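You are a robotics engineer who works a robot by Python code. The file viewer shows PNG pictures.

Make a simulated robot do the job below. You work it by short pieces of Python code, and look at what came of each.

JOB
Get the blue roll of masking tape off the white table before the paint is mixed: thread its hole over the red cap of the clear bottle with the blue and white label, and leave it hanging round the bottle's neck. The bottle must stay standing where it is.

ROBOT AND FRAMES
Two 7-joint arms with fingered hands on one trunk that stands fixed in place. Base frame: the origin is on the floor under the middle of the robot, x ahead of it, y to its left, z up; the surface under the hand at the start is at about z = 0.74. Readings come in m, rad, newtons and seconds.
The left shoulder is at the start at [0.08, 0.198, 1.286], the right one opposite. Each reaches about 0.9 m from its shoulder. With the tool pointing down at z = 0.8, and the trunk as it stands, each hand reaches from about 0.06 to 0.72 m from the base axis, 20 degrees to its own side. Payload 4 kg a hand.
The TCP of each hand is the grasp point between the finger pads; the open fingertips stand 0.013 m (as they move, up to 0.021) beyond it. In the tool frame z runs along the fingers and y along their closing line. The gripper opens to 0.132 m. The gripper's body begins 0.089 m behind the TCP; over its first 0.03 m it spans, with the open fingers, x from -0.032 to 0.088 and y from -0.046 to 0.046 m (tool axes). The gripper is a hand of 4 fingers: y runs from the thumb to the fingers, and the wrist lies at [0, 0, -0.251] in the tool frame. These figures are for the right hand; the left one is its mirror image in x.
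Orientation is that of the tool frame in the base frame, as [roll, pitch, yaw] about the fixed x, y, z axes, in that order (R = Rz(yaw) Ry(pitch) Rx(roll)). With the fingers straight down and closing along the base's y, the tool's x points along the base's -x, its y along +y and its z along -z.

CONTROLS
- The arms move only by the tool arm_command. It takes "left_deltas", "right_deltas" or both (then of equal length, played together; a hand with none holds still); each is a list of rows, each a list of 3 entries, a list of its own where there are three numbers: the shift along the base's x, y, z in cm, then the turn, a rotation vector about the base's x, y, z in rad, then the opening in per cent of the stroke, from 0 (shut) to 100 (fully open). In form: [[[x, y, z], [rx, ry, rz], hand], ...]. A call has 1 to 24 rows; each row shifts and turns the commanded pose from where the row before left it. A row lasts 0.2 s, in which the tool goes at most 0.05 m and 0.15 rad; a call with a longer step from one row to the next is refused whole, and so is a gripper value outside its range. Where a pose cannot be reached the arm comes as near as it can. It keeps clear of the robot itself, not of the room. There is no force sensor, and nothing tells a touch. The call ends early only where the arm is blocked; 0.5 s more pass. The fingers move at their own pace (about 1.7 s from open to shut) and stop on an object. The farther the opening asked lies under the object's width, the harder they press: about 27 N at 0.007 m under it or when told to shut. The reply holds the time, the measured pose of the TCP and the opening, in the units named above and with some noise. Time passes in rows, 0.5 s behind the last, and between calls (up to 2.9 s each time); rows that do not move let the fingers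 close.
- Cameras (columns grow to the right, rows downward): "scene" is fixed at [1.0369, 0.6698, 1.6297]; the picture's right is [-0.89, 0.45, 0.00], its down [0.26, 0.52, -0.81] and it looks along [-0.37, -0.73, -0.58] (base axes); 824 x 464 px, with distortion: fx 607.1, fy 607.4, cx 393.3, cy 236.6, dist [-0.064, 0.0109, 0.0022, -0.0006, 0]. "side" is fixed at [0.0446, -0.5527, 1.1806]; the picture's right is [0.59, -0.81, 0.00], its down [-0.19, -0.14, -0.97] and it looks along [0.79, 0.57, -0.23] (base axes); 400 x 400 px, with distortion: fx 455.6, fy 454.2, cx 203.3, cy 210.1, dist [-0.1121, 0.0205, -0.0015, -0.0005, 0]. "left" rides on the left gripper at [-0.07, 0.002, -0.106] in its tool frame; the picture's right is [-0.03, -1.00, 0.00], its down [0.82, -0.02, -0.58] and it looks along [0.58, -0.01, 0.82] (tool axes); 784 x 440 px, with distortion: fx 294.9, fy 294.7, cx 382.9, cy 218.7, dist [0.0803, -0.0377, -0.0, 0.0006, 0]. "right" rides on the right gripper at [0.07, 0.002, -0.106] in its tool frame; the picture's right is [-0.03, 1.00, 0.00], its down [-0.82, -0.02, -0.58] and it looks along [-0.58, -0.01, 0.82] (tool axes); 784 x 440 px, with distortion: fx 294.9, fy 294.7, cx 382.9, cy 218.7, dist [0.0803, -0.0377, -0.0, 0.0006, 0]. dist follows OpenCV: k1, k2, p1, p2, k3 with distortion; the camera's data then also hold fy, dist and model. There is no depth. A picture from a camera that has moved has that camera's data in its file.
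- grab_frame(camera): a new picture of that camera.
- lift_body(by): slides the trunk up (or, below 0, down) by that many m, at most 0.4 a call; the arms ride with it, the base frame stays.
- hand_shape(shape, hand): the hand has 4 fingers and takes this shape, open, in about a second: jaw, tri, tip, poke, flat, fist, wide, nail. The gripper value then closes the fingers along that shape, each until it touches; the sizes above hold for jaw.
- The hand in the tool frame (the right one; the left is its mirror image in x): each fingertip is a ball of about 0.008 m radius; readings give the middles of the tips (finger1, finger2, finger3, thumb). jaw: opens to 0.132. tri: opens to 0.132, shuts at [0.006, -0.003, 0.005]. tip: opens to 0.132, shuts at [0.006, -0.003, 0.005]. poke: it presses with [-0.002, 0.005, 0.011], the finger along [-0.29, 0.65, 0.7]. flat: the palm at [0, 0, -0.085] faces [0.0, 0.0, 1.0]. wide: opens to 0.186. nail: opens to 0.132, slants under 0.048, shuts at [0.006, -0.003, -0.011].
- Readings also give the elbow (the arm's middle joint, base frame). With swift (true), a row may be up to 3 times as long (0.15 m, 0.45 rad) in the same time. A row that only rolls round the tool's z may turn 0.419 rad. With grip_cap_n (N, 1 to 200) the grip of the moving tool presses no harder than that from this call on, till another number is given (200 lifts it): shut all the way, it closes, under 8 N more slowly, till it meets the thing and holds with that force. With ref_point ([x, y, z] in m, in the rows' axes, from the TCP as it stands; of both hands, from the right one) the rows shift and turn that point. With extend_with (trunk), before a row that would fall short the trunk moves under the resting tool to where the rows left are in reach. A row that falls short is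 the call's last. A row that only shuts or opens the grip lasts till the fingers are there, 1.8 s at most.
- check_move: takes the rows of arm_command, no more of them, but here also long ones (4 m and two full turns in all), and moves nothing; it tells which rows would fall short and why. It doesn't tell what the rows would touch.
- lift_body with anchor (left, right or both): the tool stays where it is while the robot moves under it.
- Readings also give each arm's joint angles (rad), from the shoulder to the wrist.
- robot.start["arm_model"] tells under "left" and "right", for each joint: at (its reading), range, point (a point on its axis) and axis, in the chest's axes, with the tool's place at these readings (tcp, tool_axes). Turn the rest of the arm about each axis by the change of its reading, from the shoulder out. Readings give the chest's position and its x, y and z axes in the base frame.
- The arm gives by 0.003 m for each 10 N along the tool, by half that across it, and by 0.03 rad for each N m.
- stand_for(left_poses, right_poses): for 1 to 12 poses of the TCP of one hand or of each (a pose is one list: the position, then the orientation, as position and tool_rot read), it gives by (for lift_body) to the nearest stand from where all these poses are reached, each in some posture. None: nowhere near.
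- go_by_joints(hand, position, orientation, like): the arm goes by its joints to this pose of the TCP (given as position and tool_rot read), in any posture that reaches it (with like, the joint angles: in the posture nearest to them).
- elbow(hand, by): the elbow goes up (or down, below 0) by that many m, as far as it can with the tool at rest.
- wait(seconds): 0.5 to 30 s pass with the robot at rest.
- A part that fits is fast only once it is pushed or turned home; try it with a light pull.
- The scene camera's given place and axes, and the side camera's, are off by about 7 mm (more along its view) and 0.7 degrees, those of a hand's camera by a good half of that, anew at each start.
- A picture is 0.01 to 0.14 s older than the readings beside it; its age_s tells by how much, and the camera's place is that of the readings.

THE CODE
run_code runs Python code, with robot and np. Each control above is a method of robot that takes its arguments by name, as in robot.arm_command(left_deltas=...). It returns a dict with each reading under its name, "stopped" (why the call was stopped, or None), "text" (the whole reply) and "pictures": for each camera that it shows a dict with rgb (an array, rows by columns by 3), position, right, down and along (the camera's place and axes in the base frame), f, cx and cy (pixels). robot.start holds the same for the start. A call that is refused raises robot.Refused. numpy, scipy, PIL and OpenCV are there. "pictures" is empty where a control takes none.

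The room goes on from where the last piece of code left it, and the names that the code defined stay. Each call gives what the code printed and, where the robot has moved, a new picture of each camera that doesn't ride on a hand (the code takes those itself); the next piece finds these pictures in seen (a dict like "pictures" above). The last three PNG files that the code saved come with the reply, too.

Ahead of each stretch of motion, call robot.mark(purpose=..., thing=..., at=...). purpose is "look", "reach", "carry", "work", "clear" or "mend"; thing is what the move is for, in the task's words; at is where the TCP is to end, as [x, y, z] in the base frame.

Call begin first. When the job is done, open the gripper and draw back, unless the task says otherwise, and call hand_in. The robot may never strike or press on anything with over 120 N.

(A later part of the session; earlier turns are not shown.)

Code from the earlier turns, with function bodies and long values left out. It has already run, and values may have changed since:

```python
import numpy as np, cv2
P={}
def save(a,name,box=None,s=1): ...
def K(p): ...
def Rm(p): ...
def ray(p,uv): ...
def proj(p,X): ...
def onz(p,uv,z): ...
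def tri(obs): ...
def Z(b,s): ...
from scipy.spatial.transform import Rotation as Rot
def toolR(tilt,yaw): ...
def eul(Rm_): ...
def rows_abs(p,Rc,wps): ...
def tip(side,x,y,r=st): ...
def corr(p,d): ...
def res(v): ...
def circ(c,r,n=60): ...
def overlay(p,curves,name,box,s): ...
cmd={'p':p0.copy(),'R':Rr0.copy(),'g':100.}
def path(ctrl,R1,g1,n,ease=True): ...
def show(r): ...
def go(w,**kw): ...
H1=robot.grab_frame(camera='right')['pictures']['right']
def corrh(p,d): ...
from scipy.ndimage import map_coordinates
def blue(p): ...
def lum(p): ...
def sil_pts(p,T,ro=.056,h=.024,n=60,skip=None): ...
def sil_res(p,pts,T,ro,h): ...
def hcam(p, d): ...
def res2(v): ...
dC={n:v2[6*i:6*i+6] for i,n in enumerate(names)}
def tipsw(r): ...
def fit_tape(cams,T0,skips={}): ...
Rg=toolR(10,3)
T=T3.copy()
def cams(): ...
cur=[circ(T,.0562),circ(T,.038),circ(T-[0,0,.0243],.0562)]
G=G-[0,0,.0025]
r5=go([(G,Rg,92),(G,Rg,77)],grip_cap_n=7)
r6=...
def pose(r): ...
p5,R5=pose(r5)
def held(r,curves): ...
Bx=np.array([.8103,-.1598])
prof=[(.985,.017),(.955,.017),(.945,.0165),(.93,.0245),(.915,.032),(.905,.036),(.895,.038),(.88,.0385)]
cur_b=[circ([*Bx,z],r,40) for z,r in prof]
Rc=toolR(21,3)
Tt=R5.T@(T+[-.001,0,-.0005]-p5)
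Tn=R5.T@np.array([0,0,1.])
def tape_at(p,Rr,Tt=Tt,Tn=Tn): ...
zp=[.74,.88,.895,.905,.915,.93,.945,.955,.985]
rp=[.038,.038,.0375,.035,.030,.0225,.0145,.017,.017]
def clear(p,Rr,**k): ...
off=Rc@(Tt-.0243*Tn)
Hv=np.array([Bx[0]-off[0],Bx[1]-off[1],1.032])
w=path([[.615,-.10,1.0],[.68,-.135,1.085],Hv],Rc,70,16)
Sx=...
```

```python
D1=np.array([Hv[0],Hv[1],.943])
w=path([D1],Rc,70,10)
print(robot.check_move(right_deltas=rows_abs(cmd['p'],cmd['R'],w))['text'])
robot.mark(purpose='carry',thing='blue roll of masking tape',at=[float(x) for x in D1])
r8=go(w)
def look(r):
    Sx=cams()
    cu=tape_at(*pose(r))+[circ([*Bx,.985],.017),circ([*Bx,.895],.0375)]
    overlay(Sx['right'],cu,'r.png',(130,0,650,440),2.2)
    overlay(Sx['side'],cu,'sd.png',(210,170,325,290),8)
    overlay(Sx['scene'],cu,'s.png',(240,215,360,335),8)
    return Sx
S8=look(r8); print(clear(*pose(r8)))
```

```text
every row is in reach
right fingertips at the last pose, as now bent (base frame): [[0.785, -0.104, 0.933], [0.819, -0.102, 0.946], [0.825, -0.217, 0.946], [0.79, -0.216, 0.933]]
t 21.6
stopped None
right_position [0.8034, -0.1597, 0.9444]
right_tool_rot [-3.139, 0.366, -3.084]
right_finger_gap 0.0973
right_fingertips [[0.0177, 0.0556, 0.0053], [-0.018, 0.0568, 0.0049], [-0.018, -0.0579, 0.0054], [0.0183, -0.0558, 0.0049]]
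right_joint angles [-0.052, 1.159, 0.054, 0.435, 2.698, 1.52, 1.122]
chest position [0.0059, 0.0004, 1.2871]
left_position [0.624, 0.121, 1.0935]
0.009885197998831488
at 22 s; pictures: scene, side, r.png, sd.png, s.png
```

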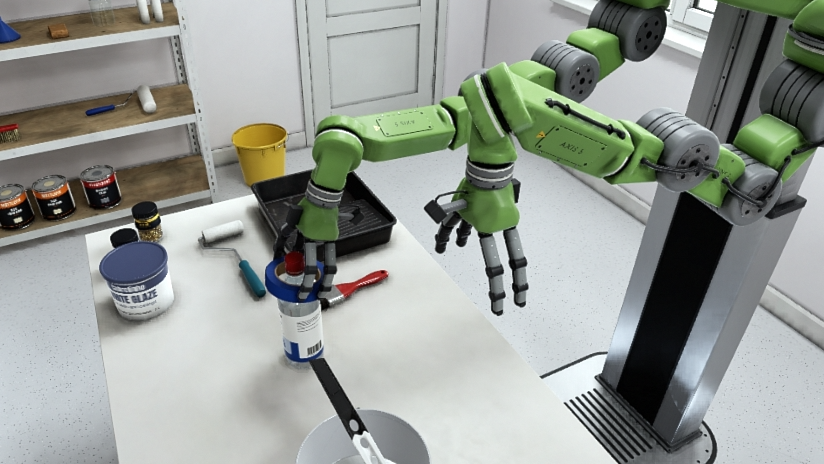

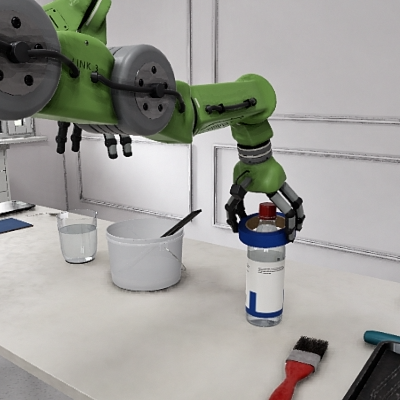

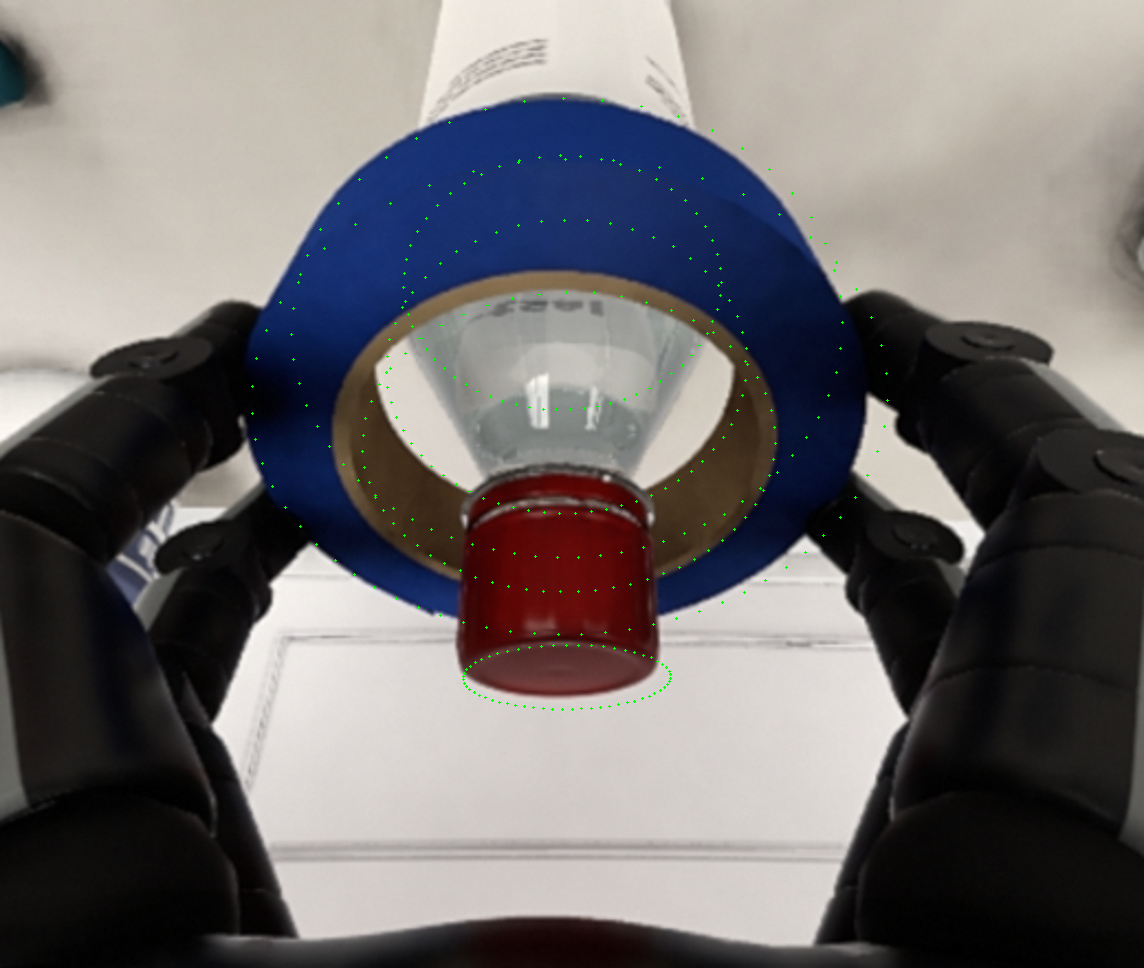

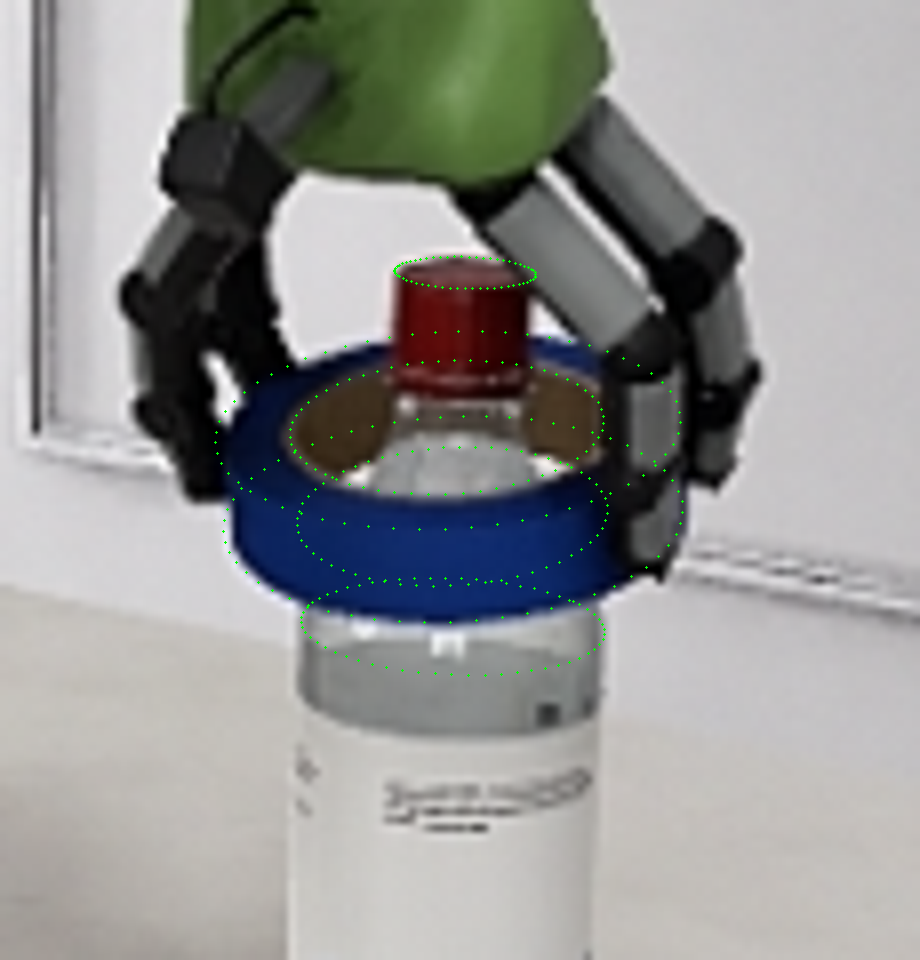

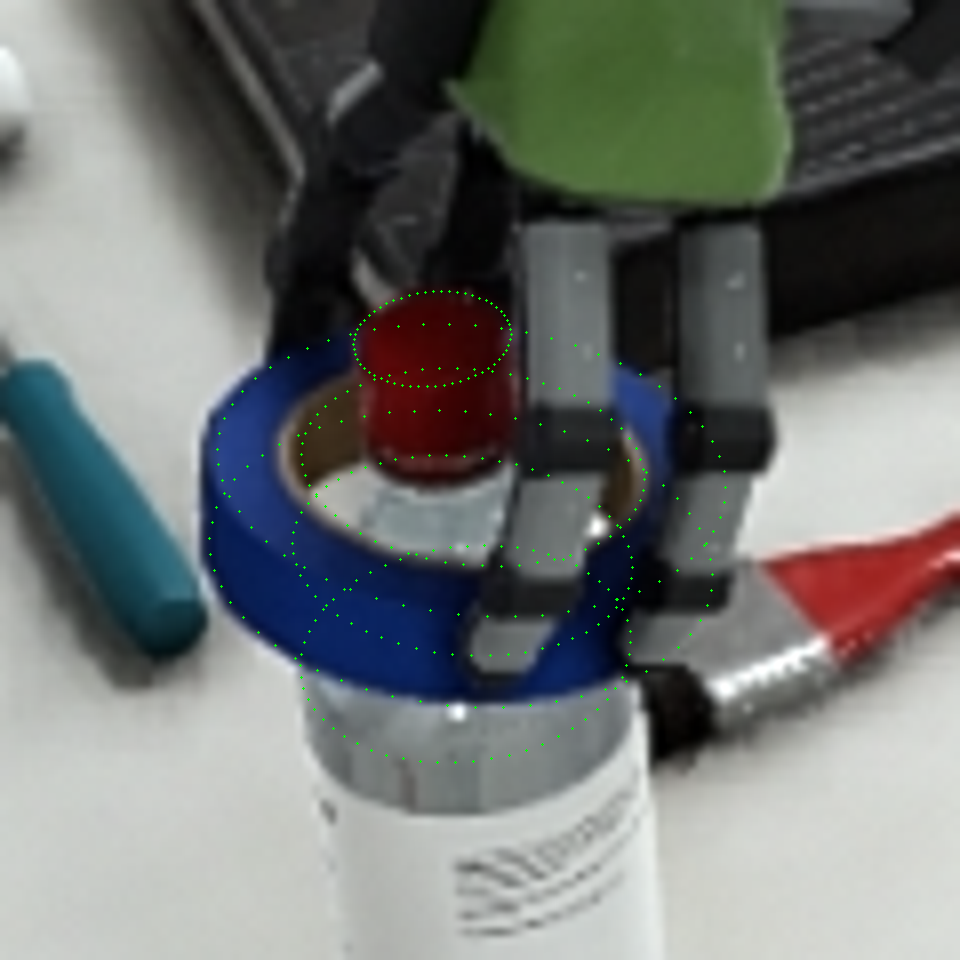

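```python
def edge(img,u,d,half=8):
    s=np.arange(-half,half+.01,.1); q=np.array(u,float)+s[:,None]*np.array(d,float)
    t=np.array([-d[1],d[0]],float)
    pr=np.mean([map_coordinates(img,[(q+k*t)[:,1],(q+k*t)[:,0]],order=1) for k in range(-3,4)],0)
    g=np.abs(np.gradient(pr)); g=np.clip(g-.4*g.max(),0,None); return float((s*g).sum()/g.sum())
zh=Z((130,0),2.2)
def state(Sx):
    a=Sx['right']['rgb'].astype(float); br=a[...,2]-a[...,0]
    e_=[edge(br,zh(555,271),(0,1)),edge(br,zh(333,430),(1,0)),edge(br,zh(777,430),(1,0)),edge(a[...,0],zh(340,187),(0,1)),edge(a[...,0],zh(775,187),(0,1))]
    out=[]
    for n,box in (('side',(255,198,280,214)),('scene',(282,248,304,264))):
        b=Sx[n]['rgb'].astype(float)[box[1]:box[3],box[0]:box[2]]; m=((b[...,0]>1.7*b[...,1]+8)&(b[...,0]>1.7*b[...,2]+8)).astype(float)
        yy,xx=np.mgrid[:m.shape[0],:m.shape[1]]; out+=[(m*xx).sum()/m.sum(),(m*yy).sum()/m.sum()]
    return np.array(e_+out)
s8=state(S8); print(s8, state(cams())-s8)
D2=np.array([Hv[0]-.0005,Hv[1],.926])
w=path([D2],Rc,70,5)
robot.mark(purpose='carry',thing='blue roll of masking tape',at=[float(x) for x in D2])
r9=go(w)
S9=look(r9); print(state(S9)-s8, clear(*pose(r9)))
```

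```text
[-0.3431 -0.5404 -0.0665 -0.1462  3.3971 12.1288 11.3106 11.7678  9.6777] [-0.0146  0.0176  0.0258 -0.0332 -0.0518  0.      0.      0.0179  0.027 ]
t 23.2
stopped None
right_position [0.8028, -0.1602, 0.927]
right_tool_rot [-3.141, 0.364, -3.084]
right_finger_gap 0.097
right_fingertips [[0.0175, 0.0575, 0.0052], [-0.018, 0.0568, 0.0049], [-0.018, -0.0569, 0.0055], [0.0181, -0.0563, 0.0067]]
right_joint angles [-0.054, 1.18, 0.002, 0.415, 2.723, 1.456, 1.148]
chest position [0.0059, 0.0004, 1.2871]
left_position [0.6239, 0.121, 1.0935]
[ 0.0927  0.5972  0.4424  0.9868 -0.0179 -2.6288  0.4577 -0.0836  0.1596] 0.003256892461747783
at 23 s; pictures: scene, side, r.png, sd.png, s.png
```

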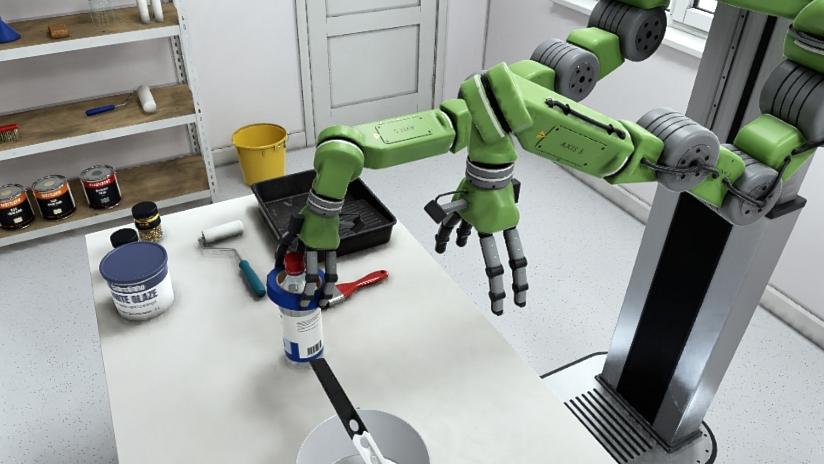

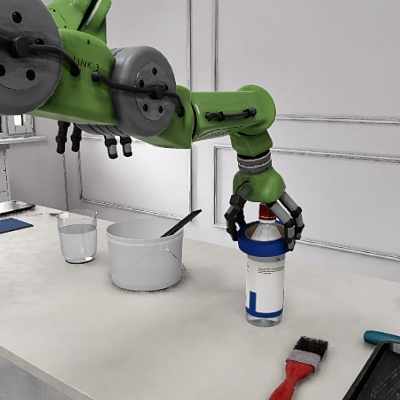

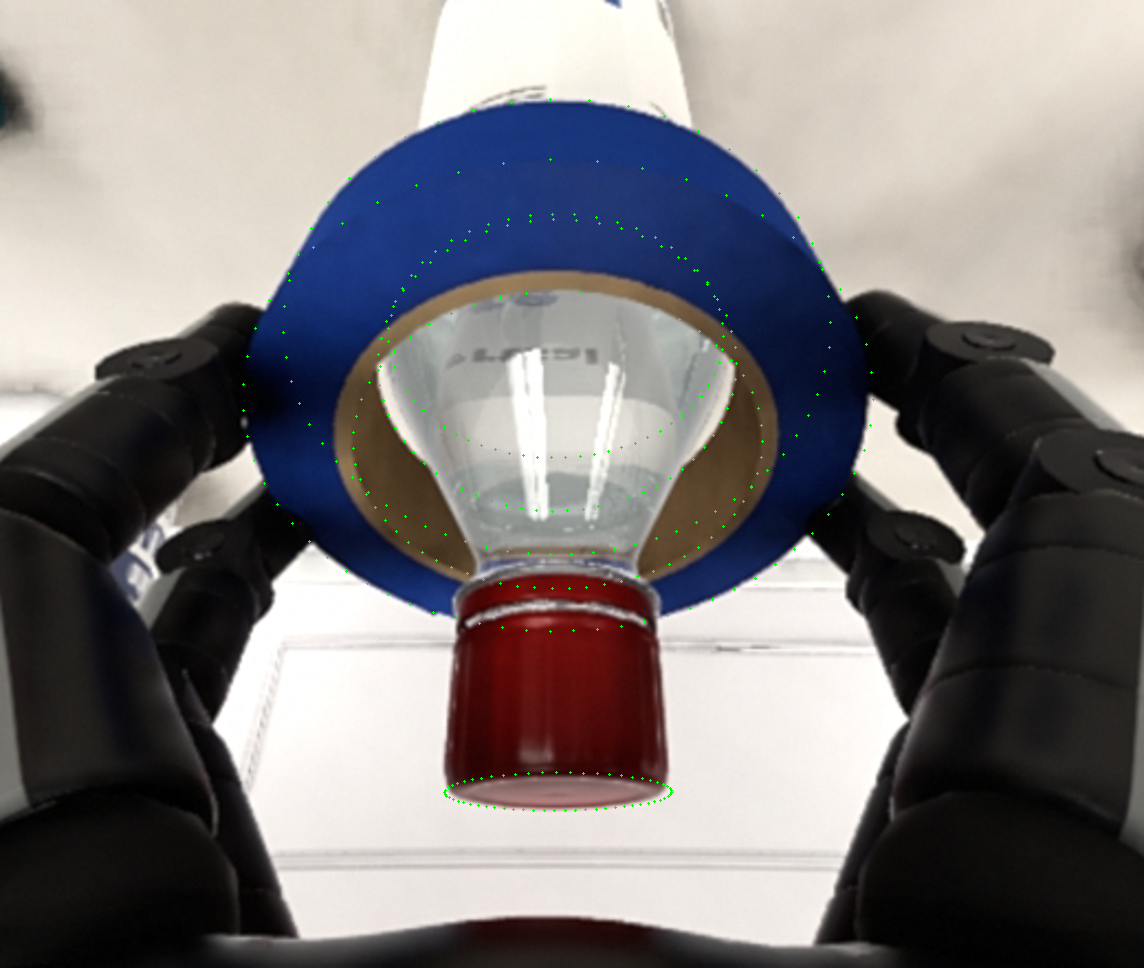

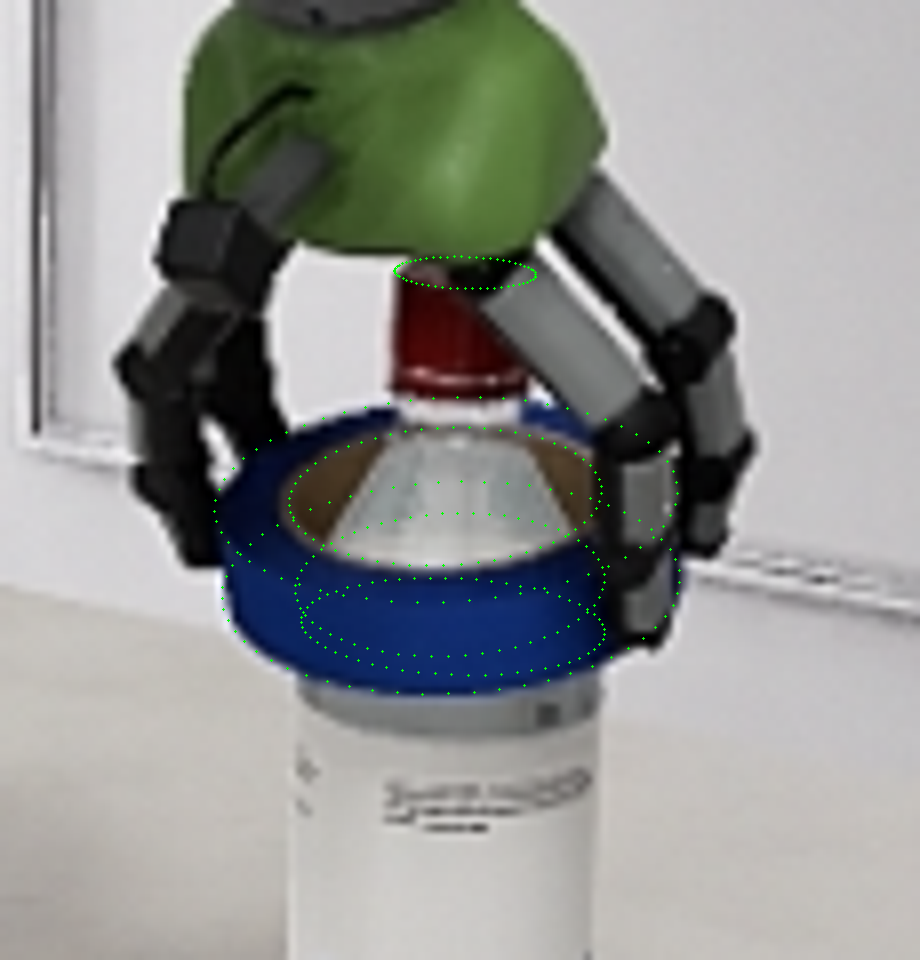

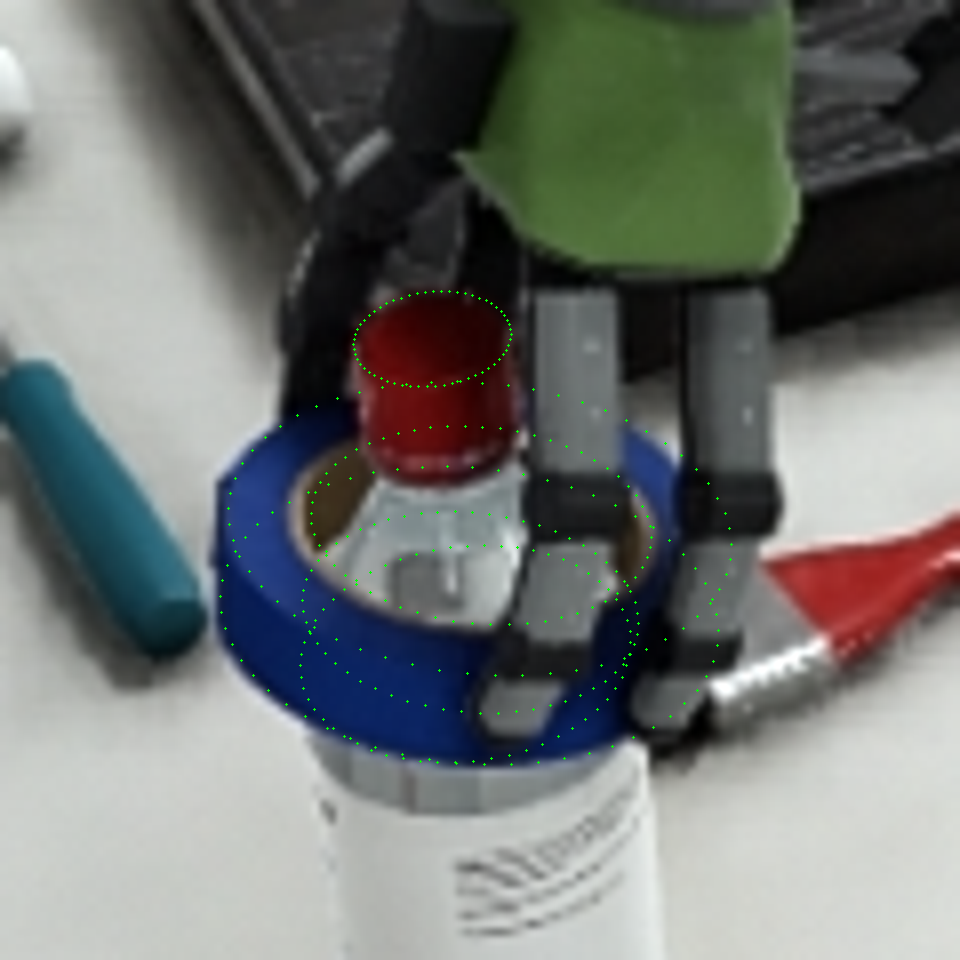

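```python
D3=D2+[-.0006,.0002,-.004]
robot.mark(purpose='carry',thing='blue roll of masking tape',at=[float(x) for x in D3])
r10=go(path([D3],Rc,70,2))
S10=look(r10); print(state(S10)-s8, clear(*pose(r10)))
```

```text
t 24.0
stopped None
right_position [0.8017, -0.1597, 0.9235]
right_tool_rot [-3.139, 0.364, -3.084]
right_finger_gap 0.097
right_fingertips [[0.0175, 0.0575, 0.0052], [-0.018, 0.0568, 0.0049], [-0.018, -0.0569, 0.0055], [0.0181, -0.0563, 0.0067]]
right_joint angles [-0.052, 1.171, 0.002, 0.419, 2.723, 1.454, 1.148]
chest position [0.0059, 0.0004, 1.2871]
left_position [0.624, 0.1211, 1.0934]
[ 0.0018  0.6714  0.5261  1.0289 -0.0156 -3.3716  0.3894 -0.344   0.1556] 0.0014465086127046362
at 24 s; pictures: scene, side, r.png, sd.png, s.png
```

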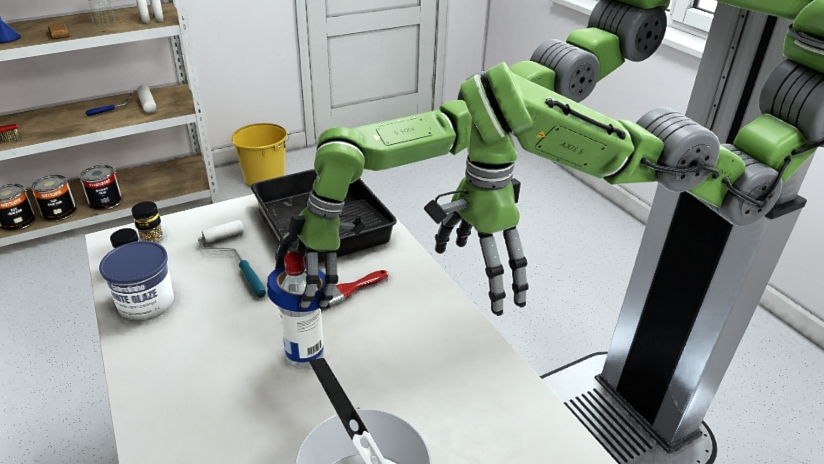

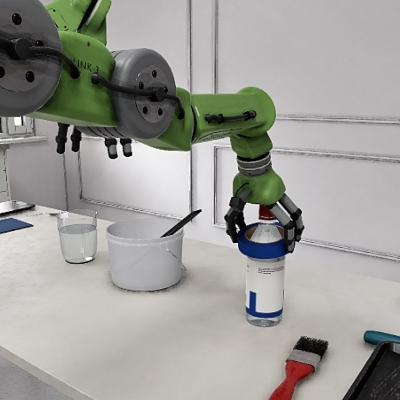

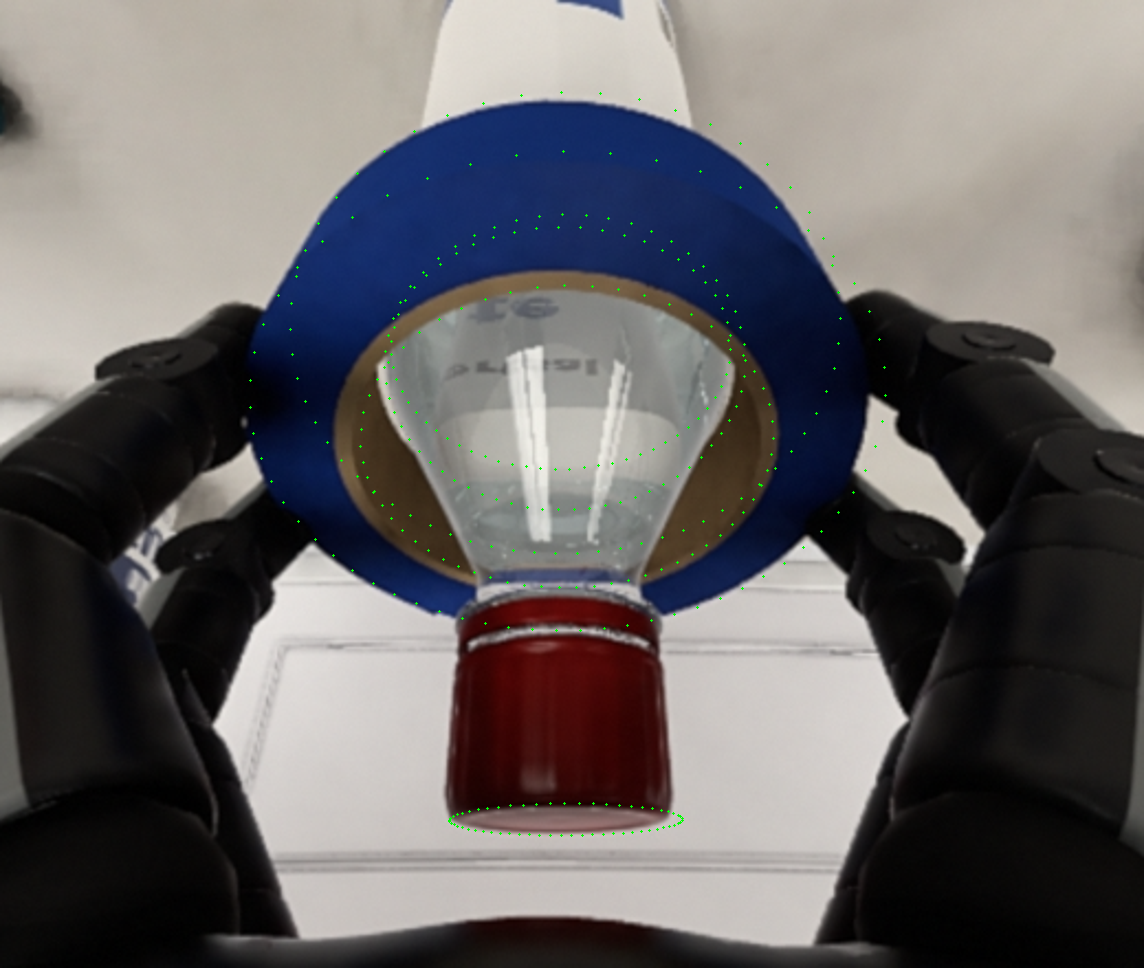

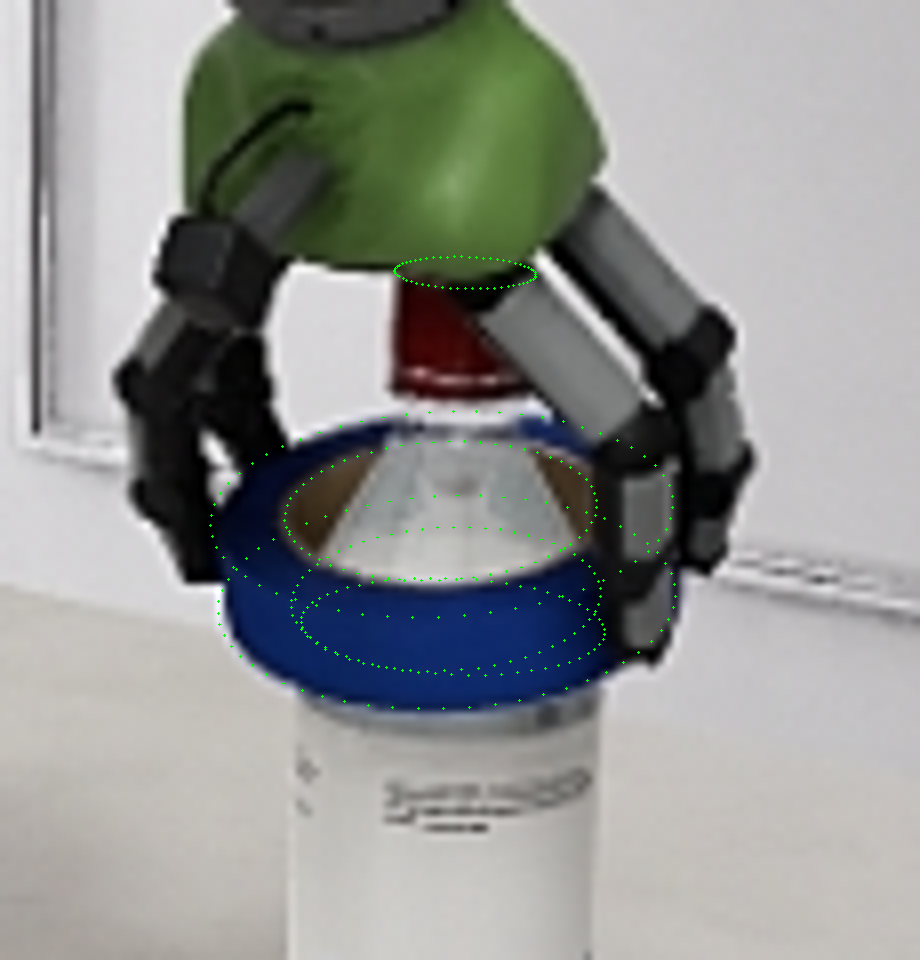

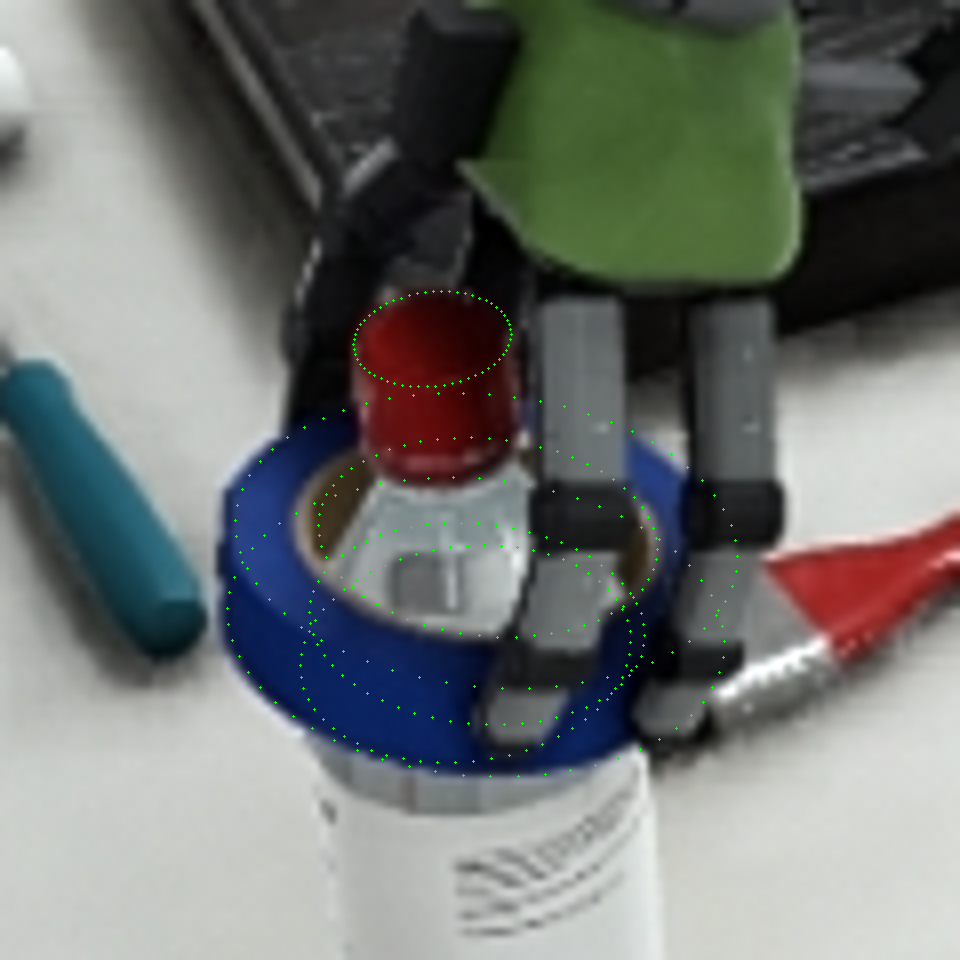

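```python
def shift(A,Bm,box):
    a=cv2.cvtColor(A['rgb'],cv2.COLOR_RGB2GRAY).astype(np.float32);b=cv2.cvtColor(Bm['rgb'],cv2.COLOR_RGB2GRAY).astype(np.float32)
    m=np.zeros(a.shape,np.uint8);m[box[1]:box[3],box[0]:box[2]]=255
    W=np.eye(2,3,dtype=np.float32)
    _,W=cv2.findTransformECC(a,b,W,cv2.MOTION_TRANSLATION,(3,50,1e-5),m,3); return W[:,2]
def bottle_shift(Sx): return np.r_[shift(P['side'],Sx['side'],(243,264,288,282)),shift(P['side'],Sx['side'],(243,295,288,328)),shift(P['scene'],Sx['scene'],(279,322,324,358))]
print(bottle_shift(S8),bottle_shift(S9),bottle_shift(S10))
s10=state(S10)
robot.mark(purpose='carry',thing='blue roll of masking tape',at=[float(x) for x in D3+[0,0,-.009]])
for dz in (.005,.004):
    r11=go(path([cmd['p']+[0,0,-dz]],Rc,70,2))
    S11=look(r11); ds=state(S11)-s10; bs=bottle_shift(S11); print(ds,bs,clear(*pose(r11)))
    if np.abs(ds[:4]).max()>1.2 or np.abs(bs).max()>.5: break
```

```text
[ 0.185  -0.082  -0.0447  0.065   0.0544 -0.0151] [ 0.0021 -0.3118 -0.0403  0.0737  0.0455 -0.0013] [-0.1272 -0.2538 -0.0396  0.0503  0.0185  0.0116]
t 24.9
stopped None
right_position [0.8039, -0.1592, 0.9185]
right_tool_rot [-3.139, 0.364, -3.084]
right_finger_gap 0.0975
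right_fingertips [[0.0175, 0.0575, 0.0052], [-0.018, 0.0568, 0.0049], [-0.018, -0.0569, 0.0055], [0.0181, -0.0563, 0.0067]]
right_joint angles [-0.052, 1.192, -0.024, 0.403, 2.733, 1.426, 1.159]
chest position [0.006, 0.0004, 1.2871]
left_position [0.6242, 0.121, 1.0933]
[ 0.0021  0.3625  0.1389  0.2124 -0.5186 -0.5667  1.181  -0.0983 -0.022 ] [-0.2265 -0.2341 -0.0415  0.0641  0.0397  0.0221] -7.881675277689876e-05
t 25.5
stopped None
right_position [0.8032, -0.1589, 0.9134]
right_tool_rot [-3.141, 0.364, -3.086]
right_finger_gap 0.0975
right_fingertips [[0.0175, 0.0575, 0.0052], [-0.018, 0.0568, 0.0049], [-0.018, -0.0569, 0.0055], [0.0181, -0.0563, 0.0067]]
right_joint angles [-0.054, 1.223, -0.061, 0.38, 2.747, 1.391, 1.173]
chest position [0.0059, 0.0004, 1.2871]
left_position [0.624, 0.121, 1.0934]
[ 0.0254  0.342   0.2412 -0.047  -0.9094 -0.8341  2.0308 -0.3647 -0.0379] [-0.448  -0.0436 -0.0172  0.009   0.0119  0.0475] -0.001442789635476338
at 26 s; pictures: scene, side, r.png, sd.png, s.png
```

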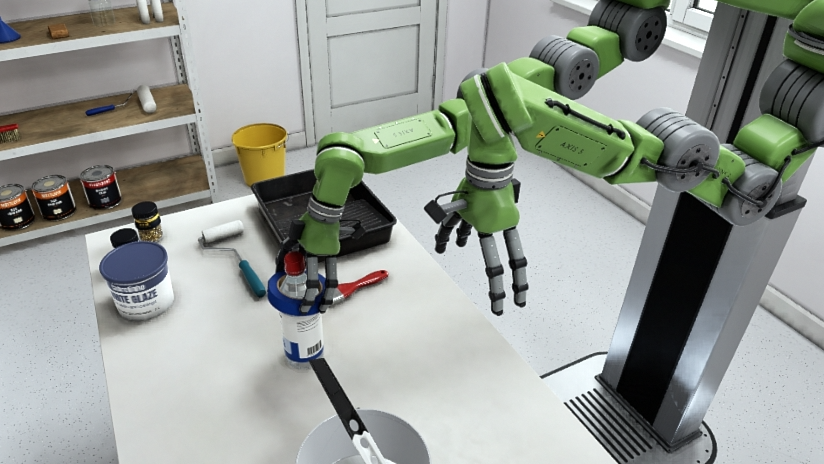

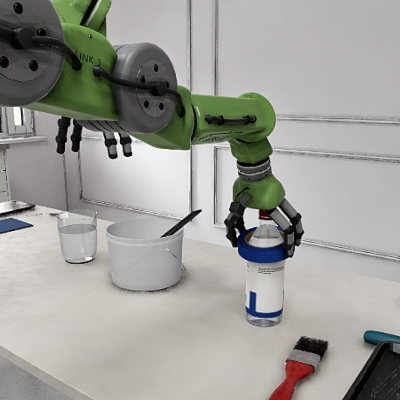

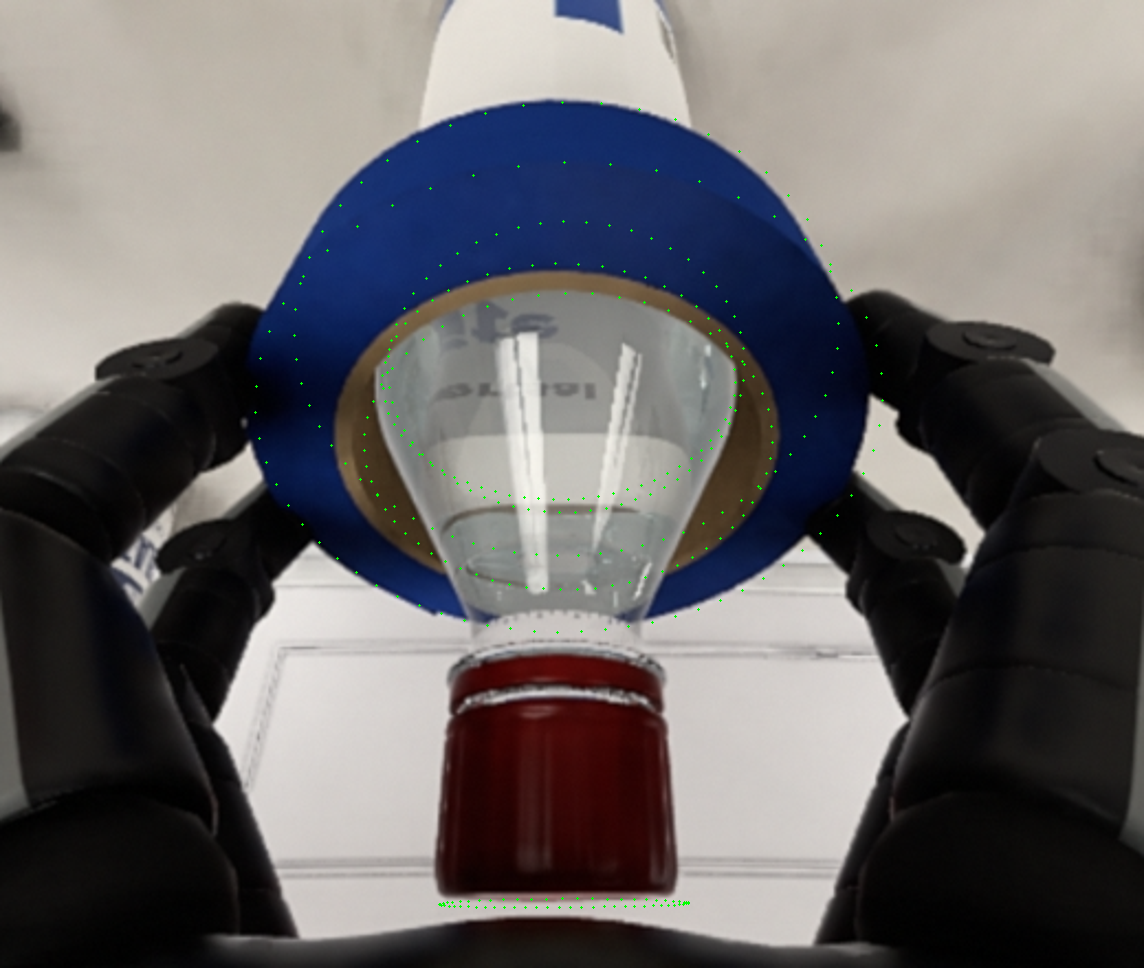

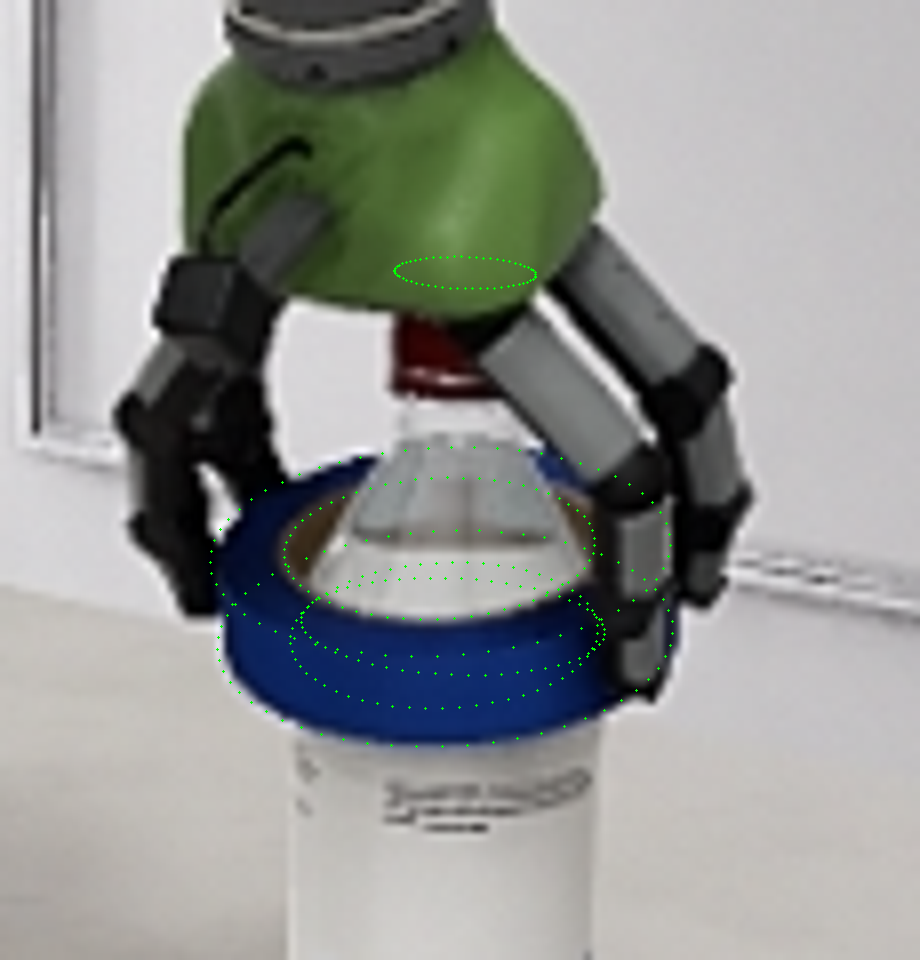

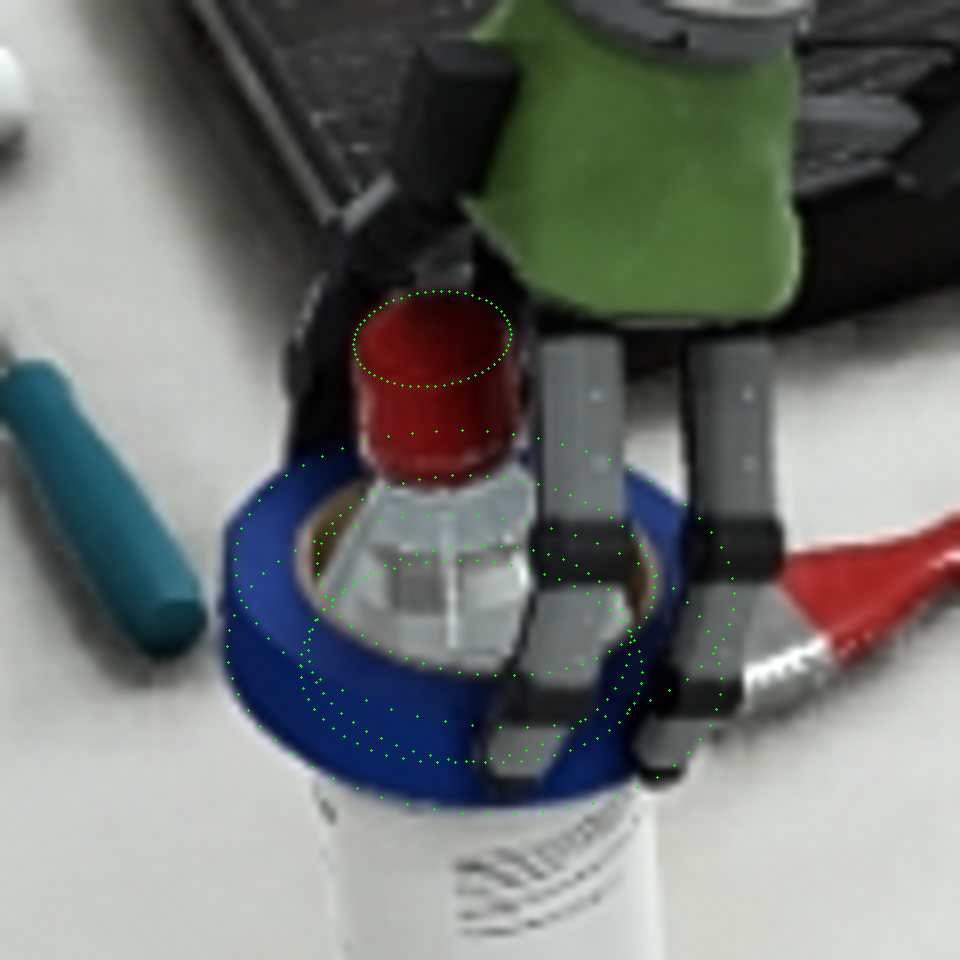

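```python
def trace(img,rows,x0,x1,sign):
    out=[]
    for y in rows:
        pr=cv2.GaussianBlur(img,(0,0),.8)[y-1:y+2,x0:x1].mean(0); g=np.gradient(pr)*sign; i=int(np.argmax(g[1:-1]))+1
        dx=.5*(g[i-1]-g[i+1])/(g[i-1]-2*g[i]+g[i+1]); out.append((x0+i+dx,y))
    return np.array(out)
for nm,Sx_ in (('8',S8),('9',S9),('10',S10),('11',S11)):
    p=Sx_['right']; g=p['rgb'].astype(np.float32)[...,2]
    Lp=trace(g,range(24,52,4),315,335,1); Rp=trace(g,range(24,52,4),430,450,-1)
    c=p['position']; angs=[]
    for pts in (Lp,Rp):
        d=np.array([ray(p,u) for u in pts]); angs.append(np.arctan2(d[:,1],d[:,0]))
    half=(np.median(angs[1])-np.median(angs[0]))/2; mid=(np.median(angs[1])+np.median(angs[0]))/2
    print(nm,'cam',c,'half',half,'std',np.std(angs[0]),np.std(angs[1]),'r if x=.809:',(.809-c[0])/np.cos(mid)*np.sin(half),'y',c[1]+(.809-c[0])*np.tan(mid))
for nm,p in (('H1',corr(H1,dC['right'])),):
    save(p['rgb'],'r0.png',(230,200,380,440),4)
save(S11['right']['rgb'],'r.png',(270,100,500,300),5)
save(S10['right']['rgb'],'r2.png',(270,100,500,300),5)
```

```text
8 cam [ 0.7024 -0.1654  1.0177] half 0.3733406543799604 std 0.0005625127866142959 0.0005233999822419362 r if x=.809: 0.03889657845092813 y -0.1609675931127585
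9 cam [ 0.7011 -0.164   1.0011] half 0.3693374268774289 std 0.00042424919781142894 0.0007502517262372813 r if x=.809: 0.03896270939744553 y -0.15987698413646817
10 cam [ 0.7013 -0.1651  0.9978] half 0.36708628036304686 std 0.00039755489892874405 0.0012956257501735517 r if x=.809: 0.038672107537441366 y -0.1604985884926306
11 cam [ 0.7013 -0.1645  0.988 ] half 0.36954140945928726 std 0.0005130261802988132 0.008281569764972933 r if x=.809: 0.038910899496427294 y -0.16051657110527534
at 26 s; pictures: r0.png, r.png, r2.png
```

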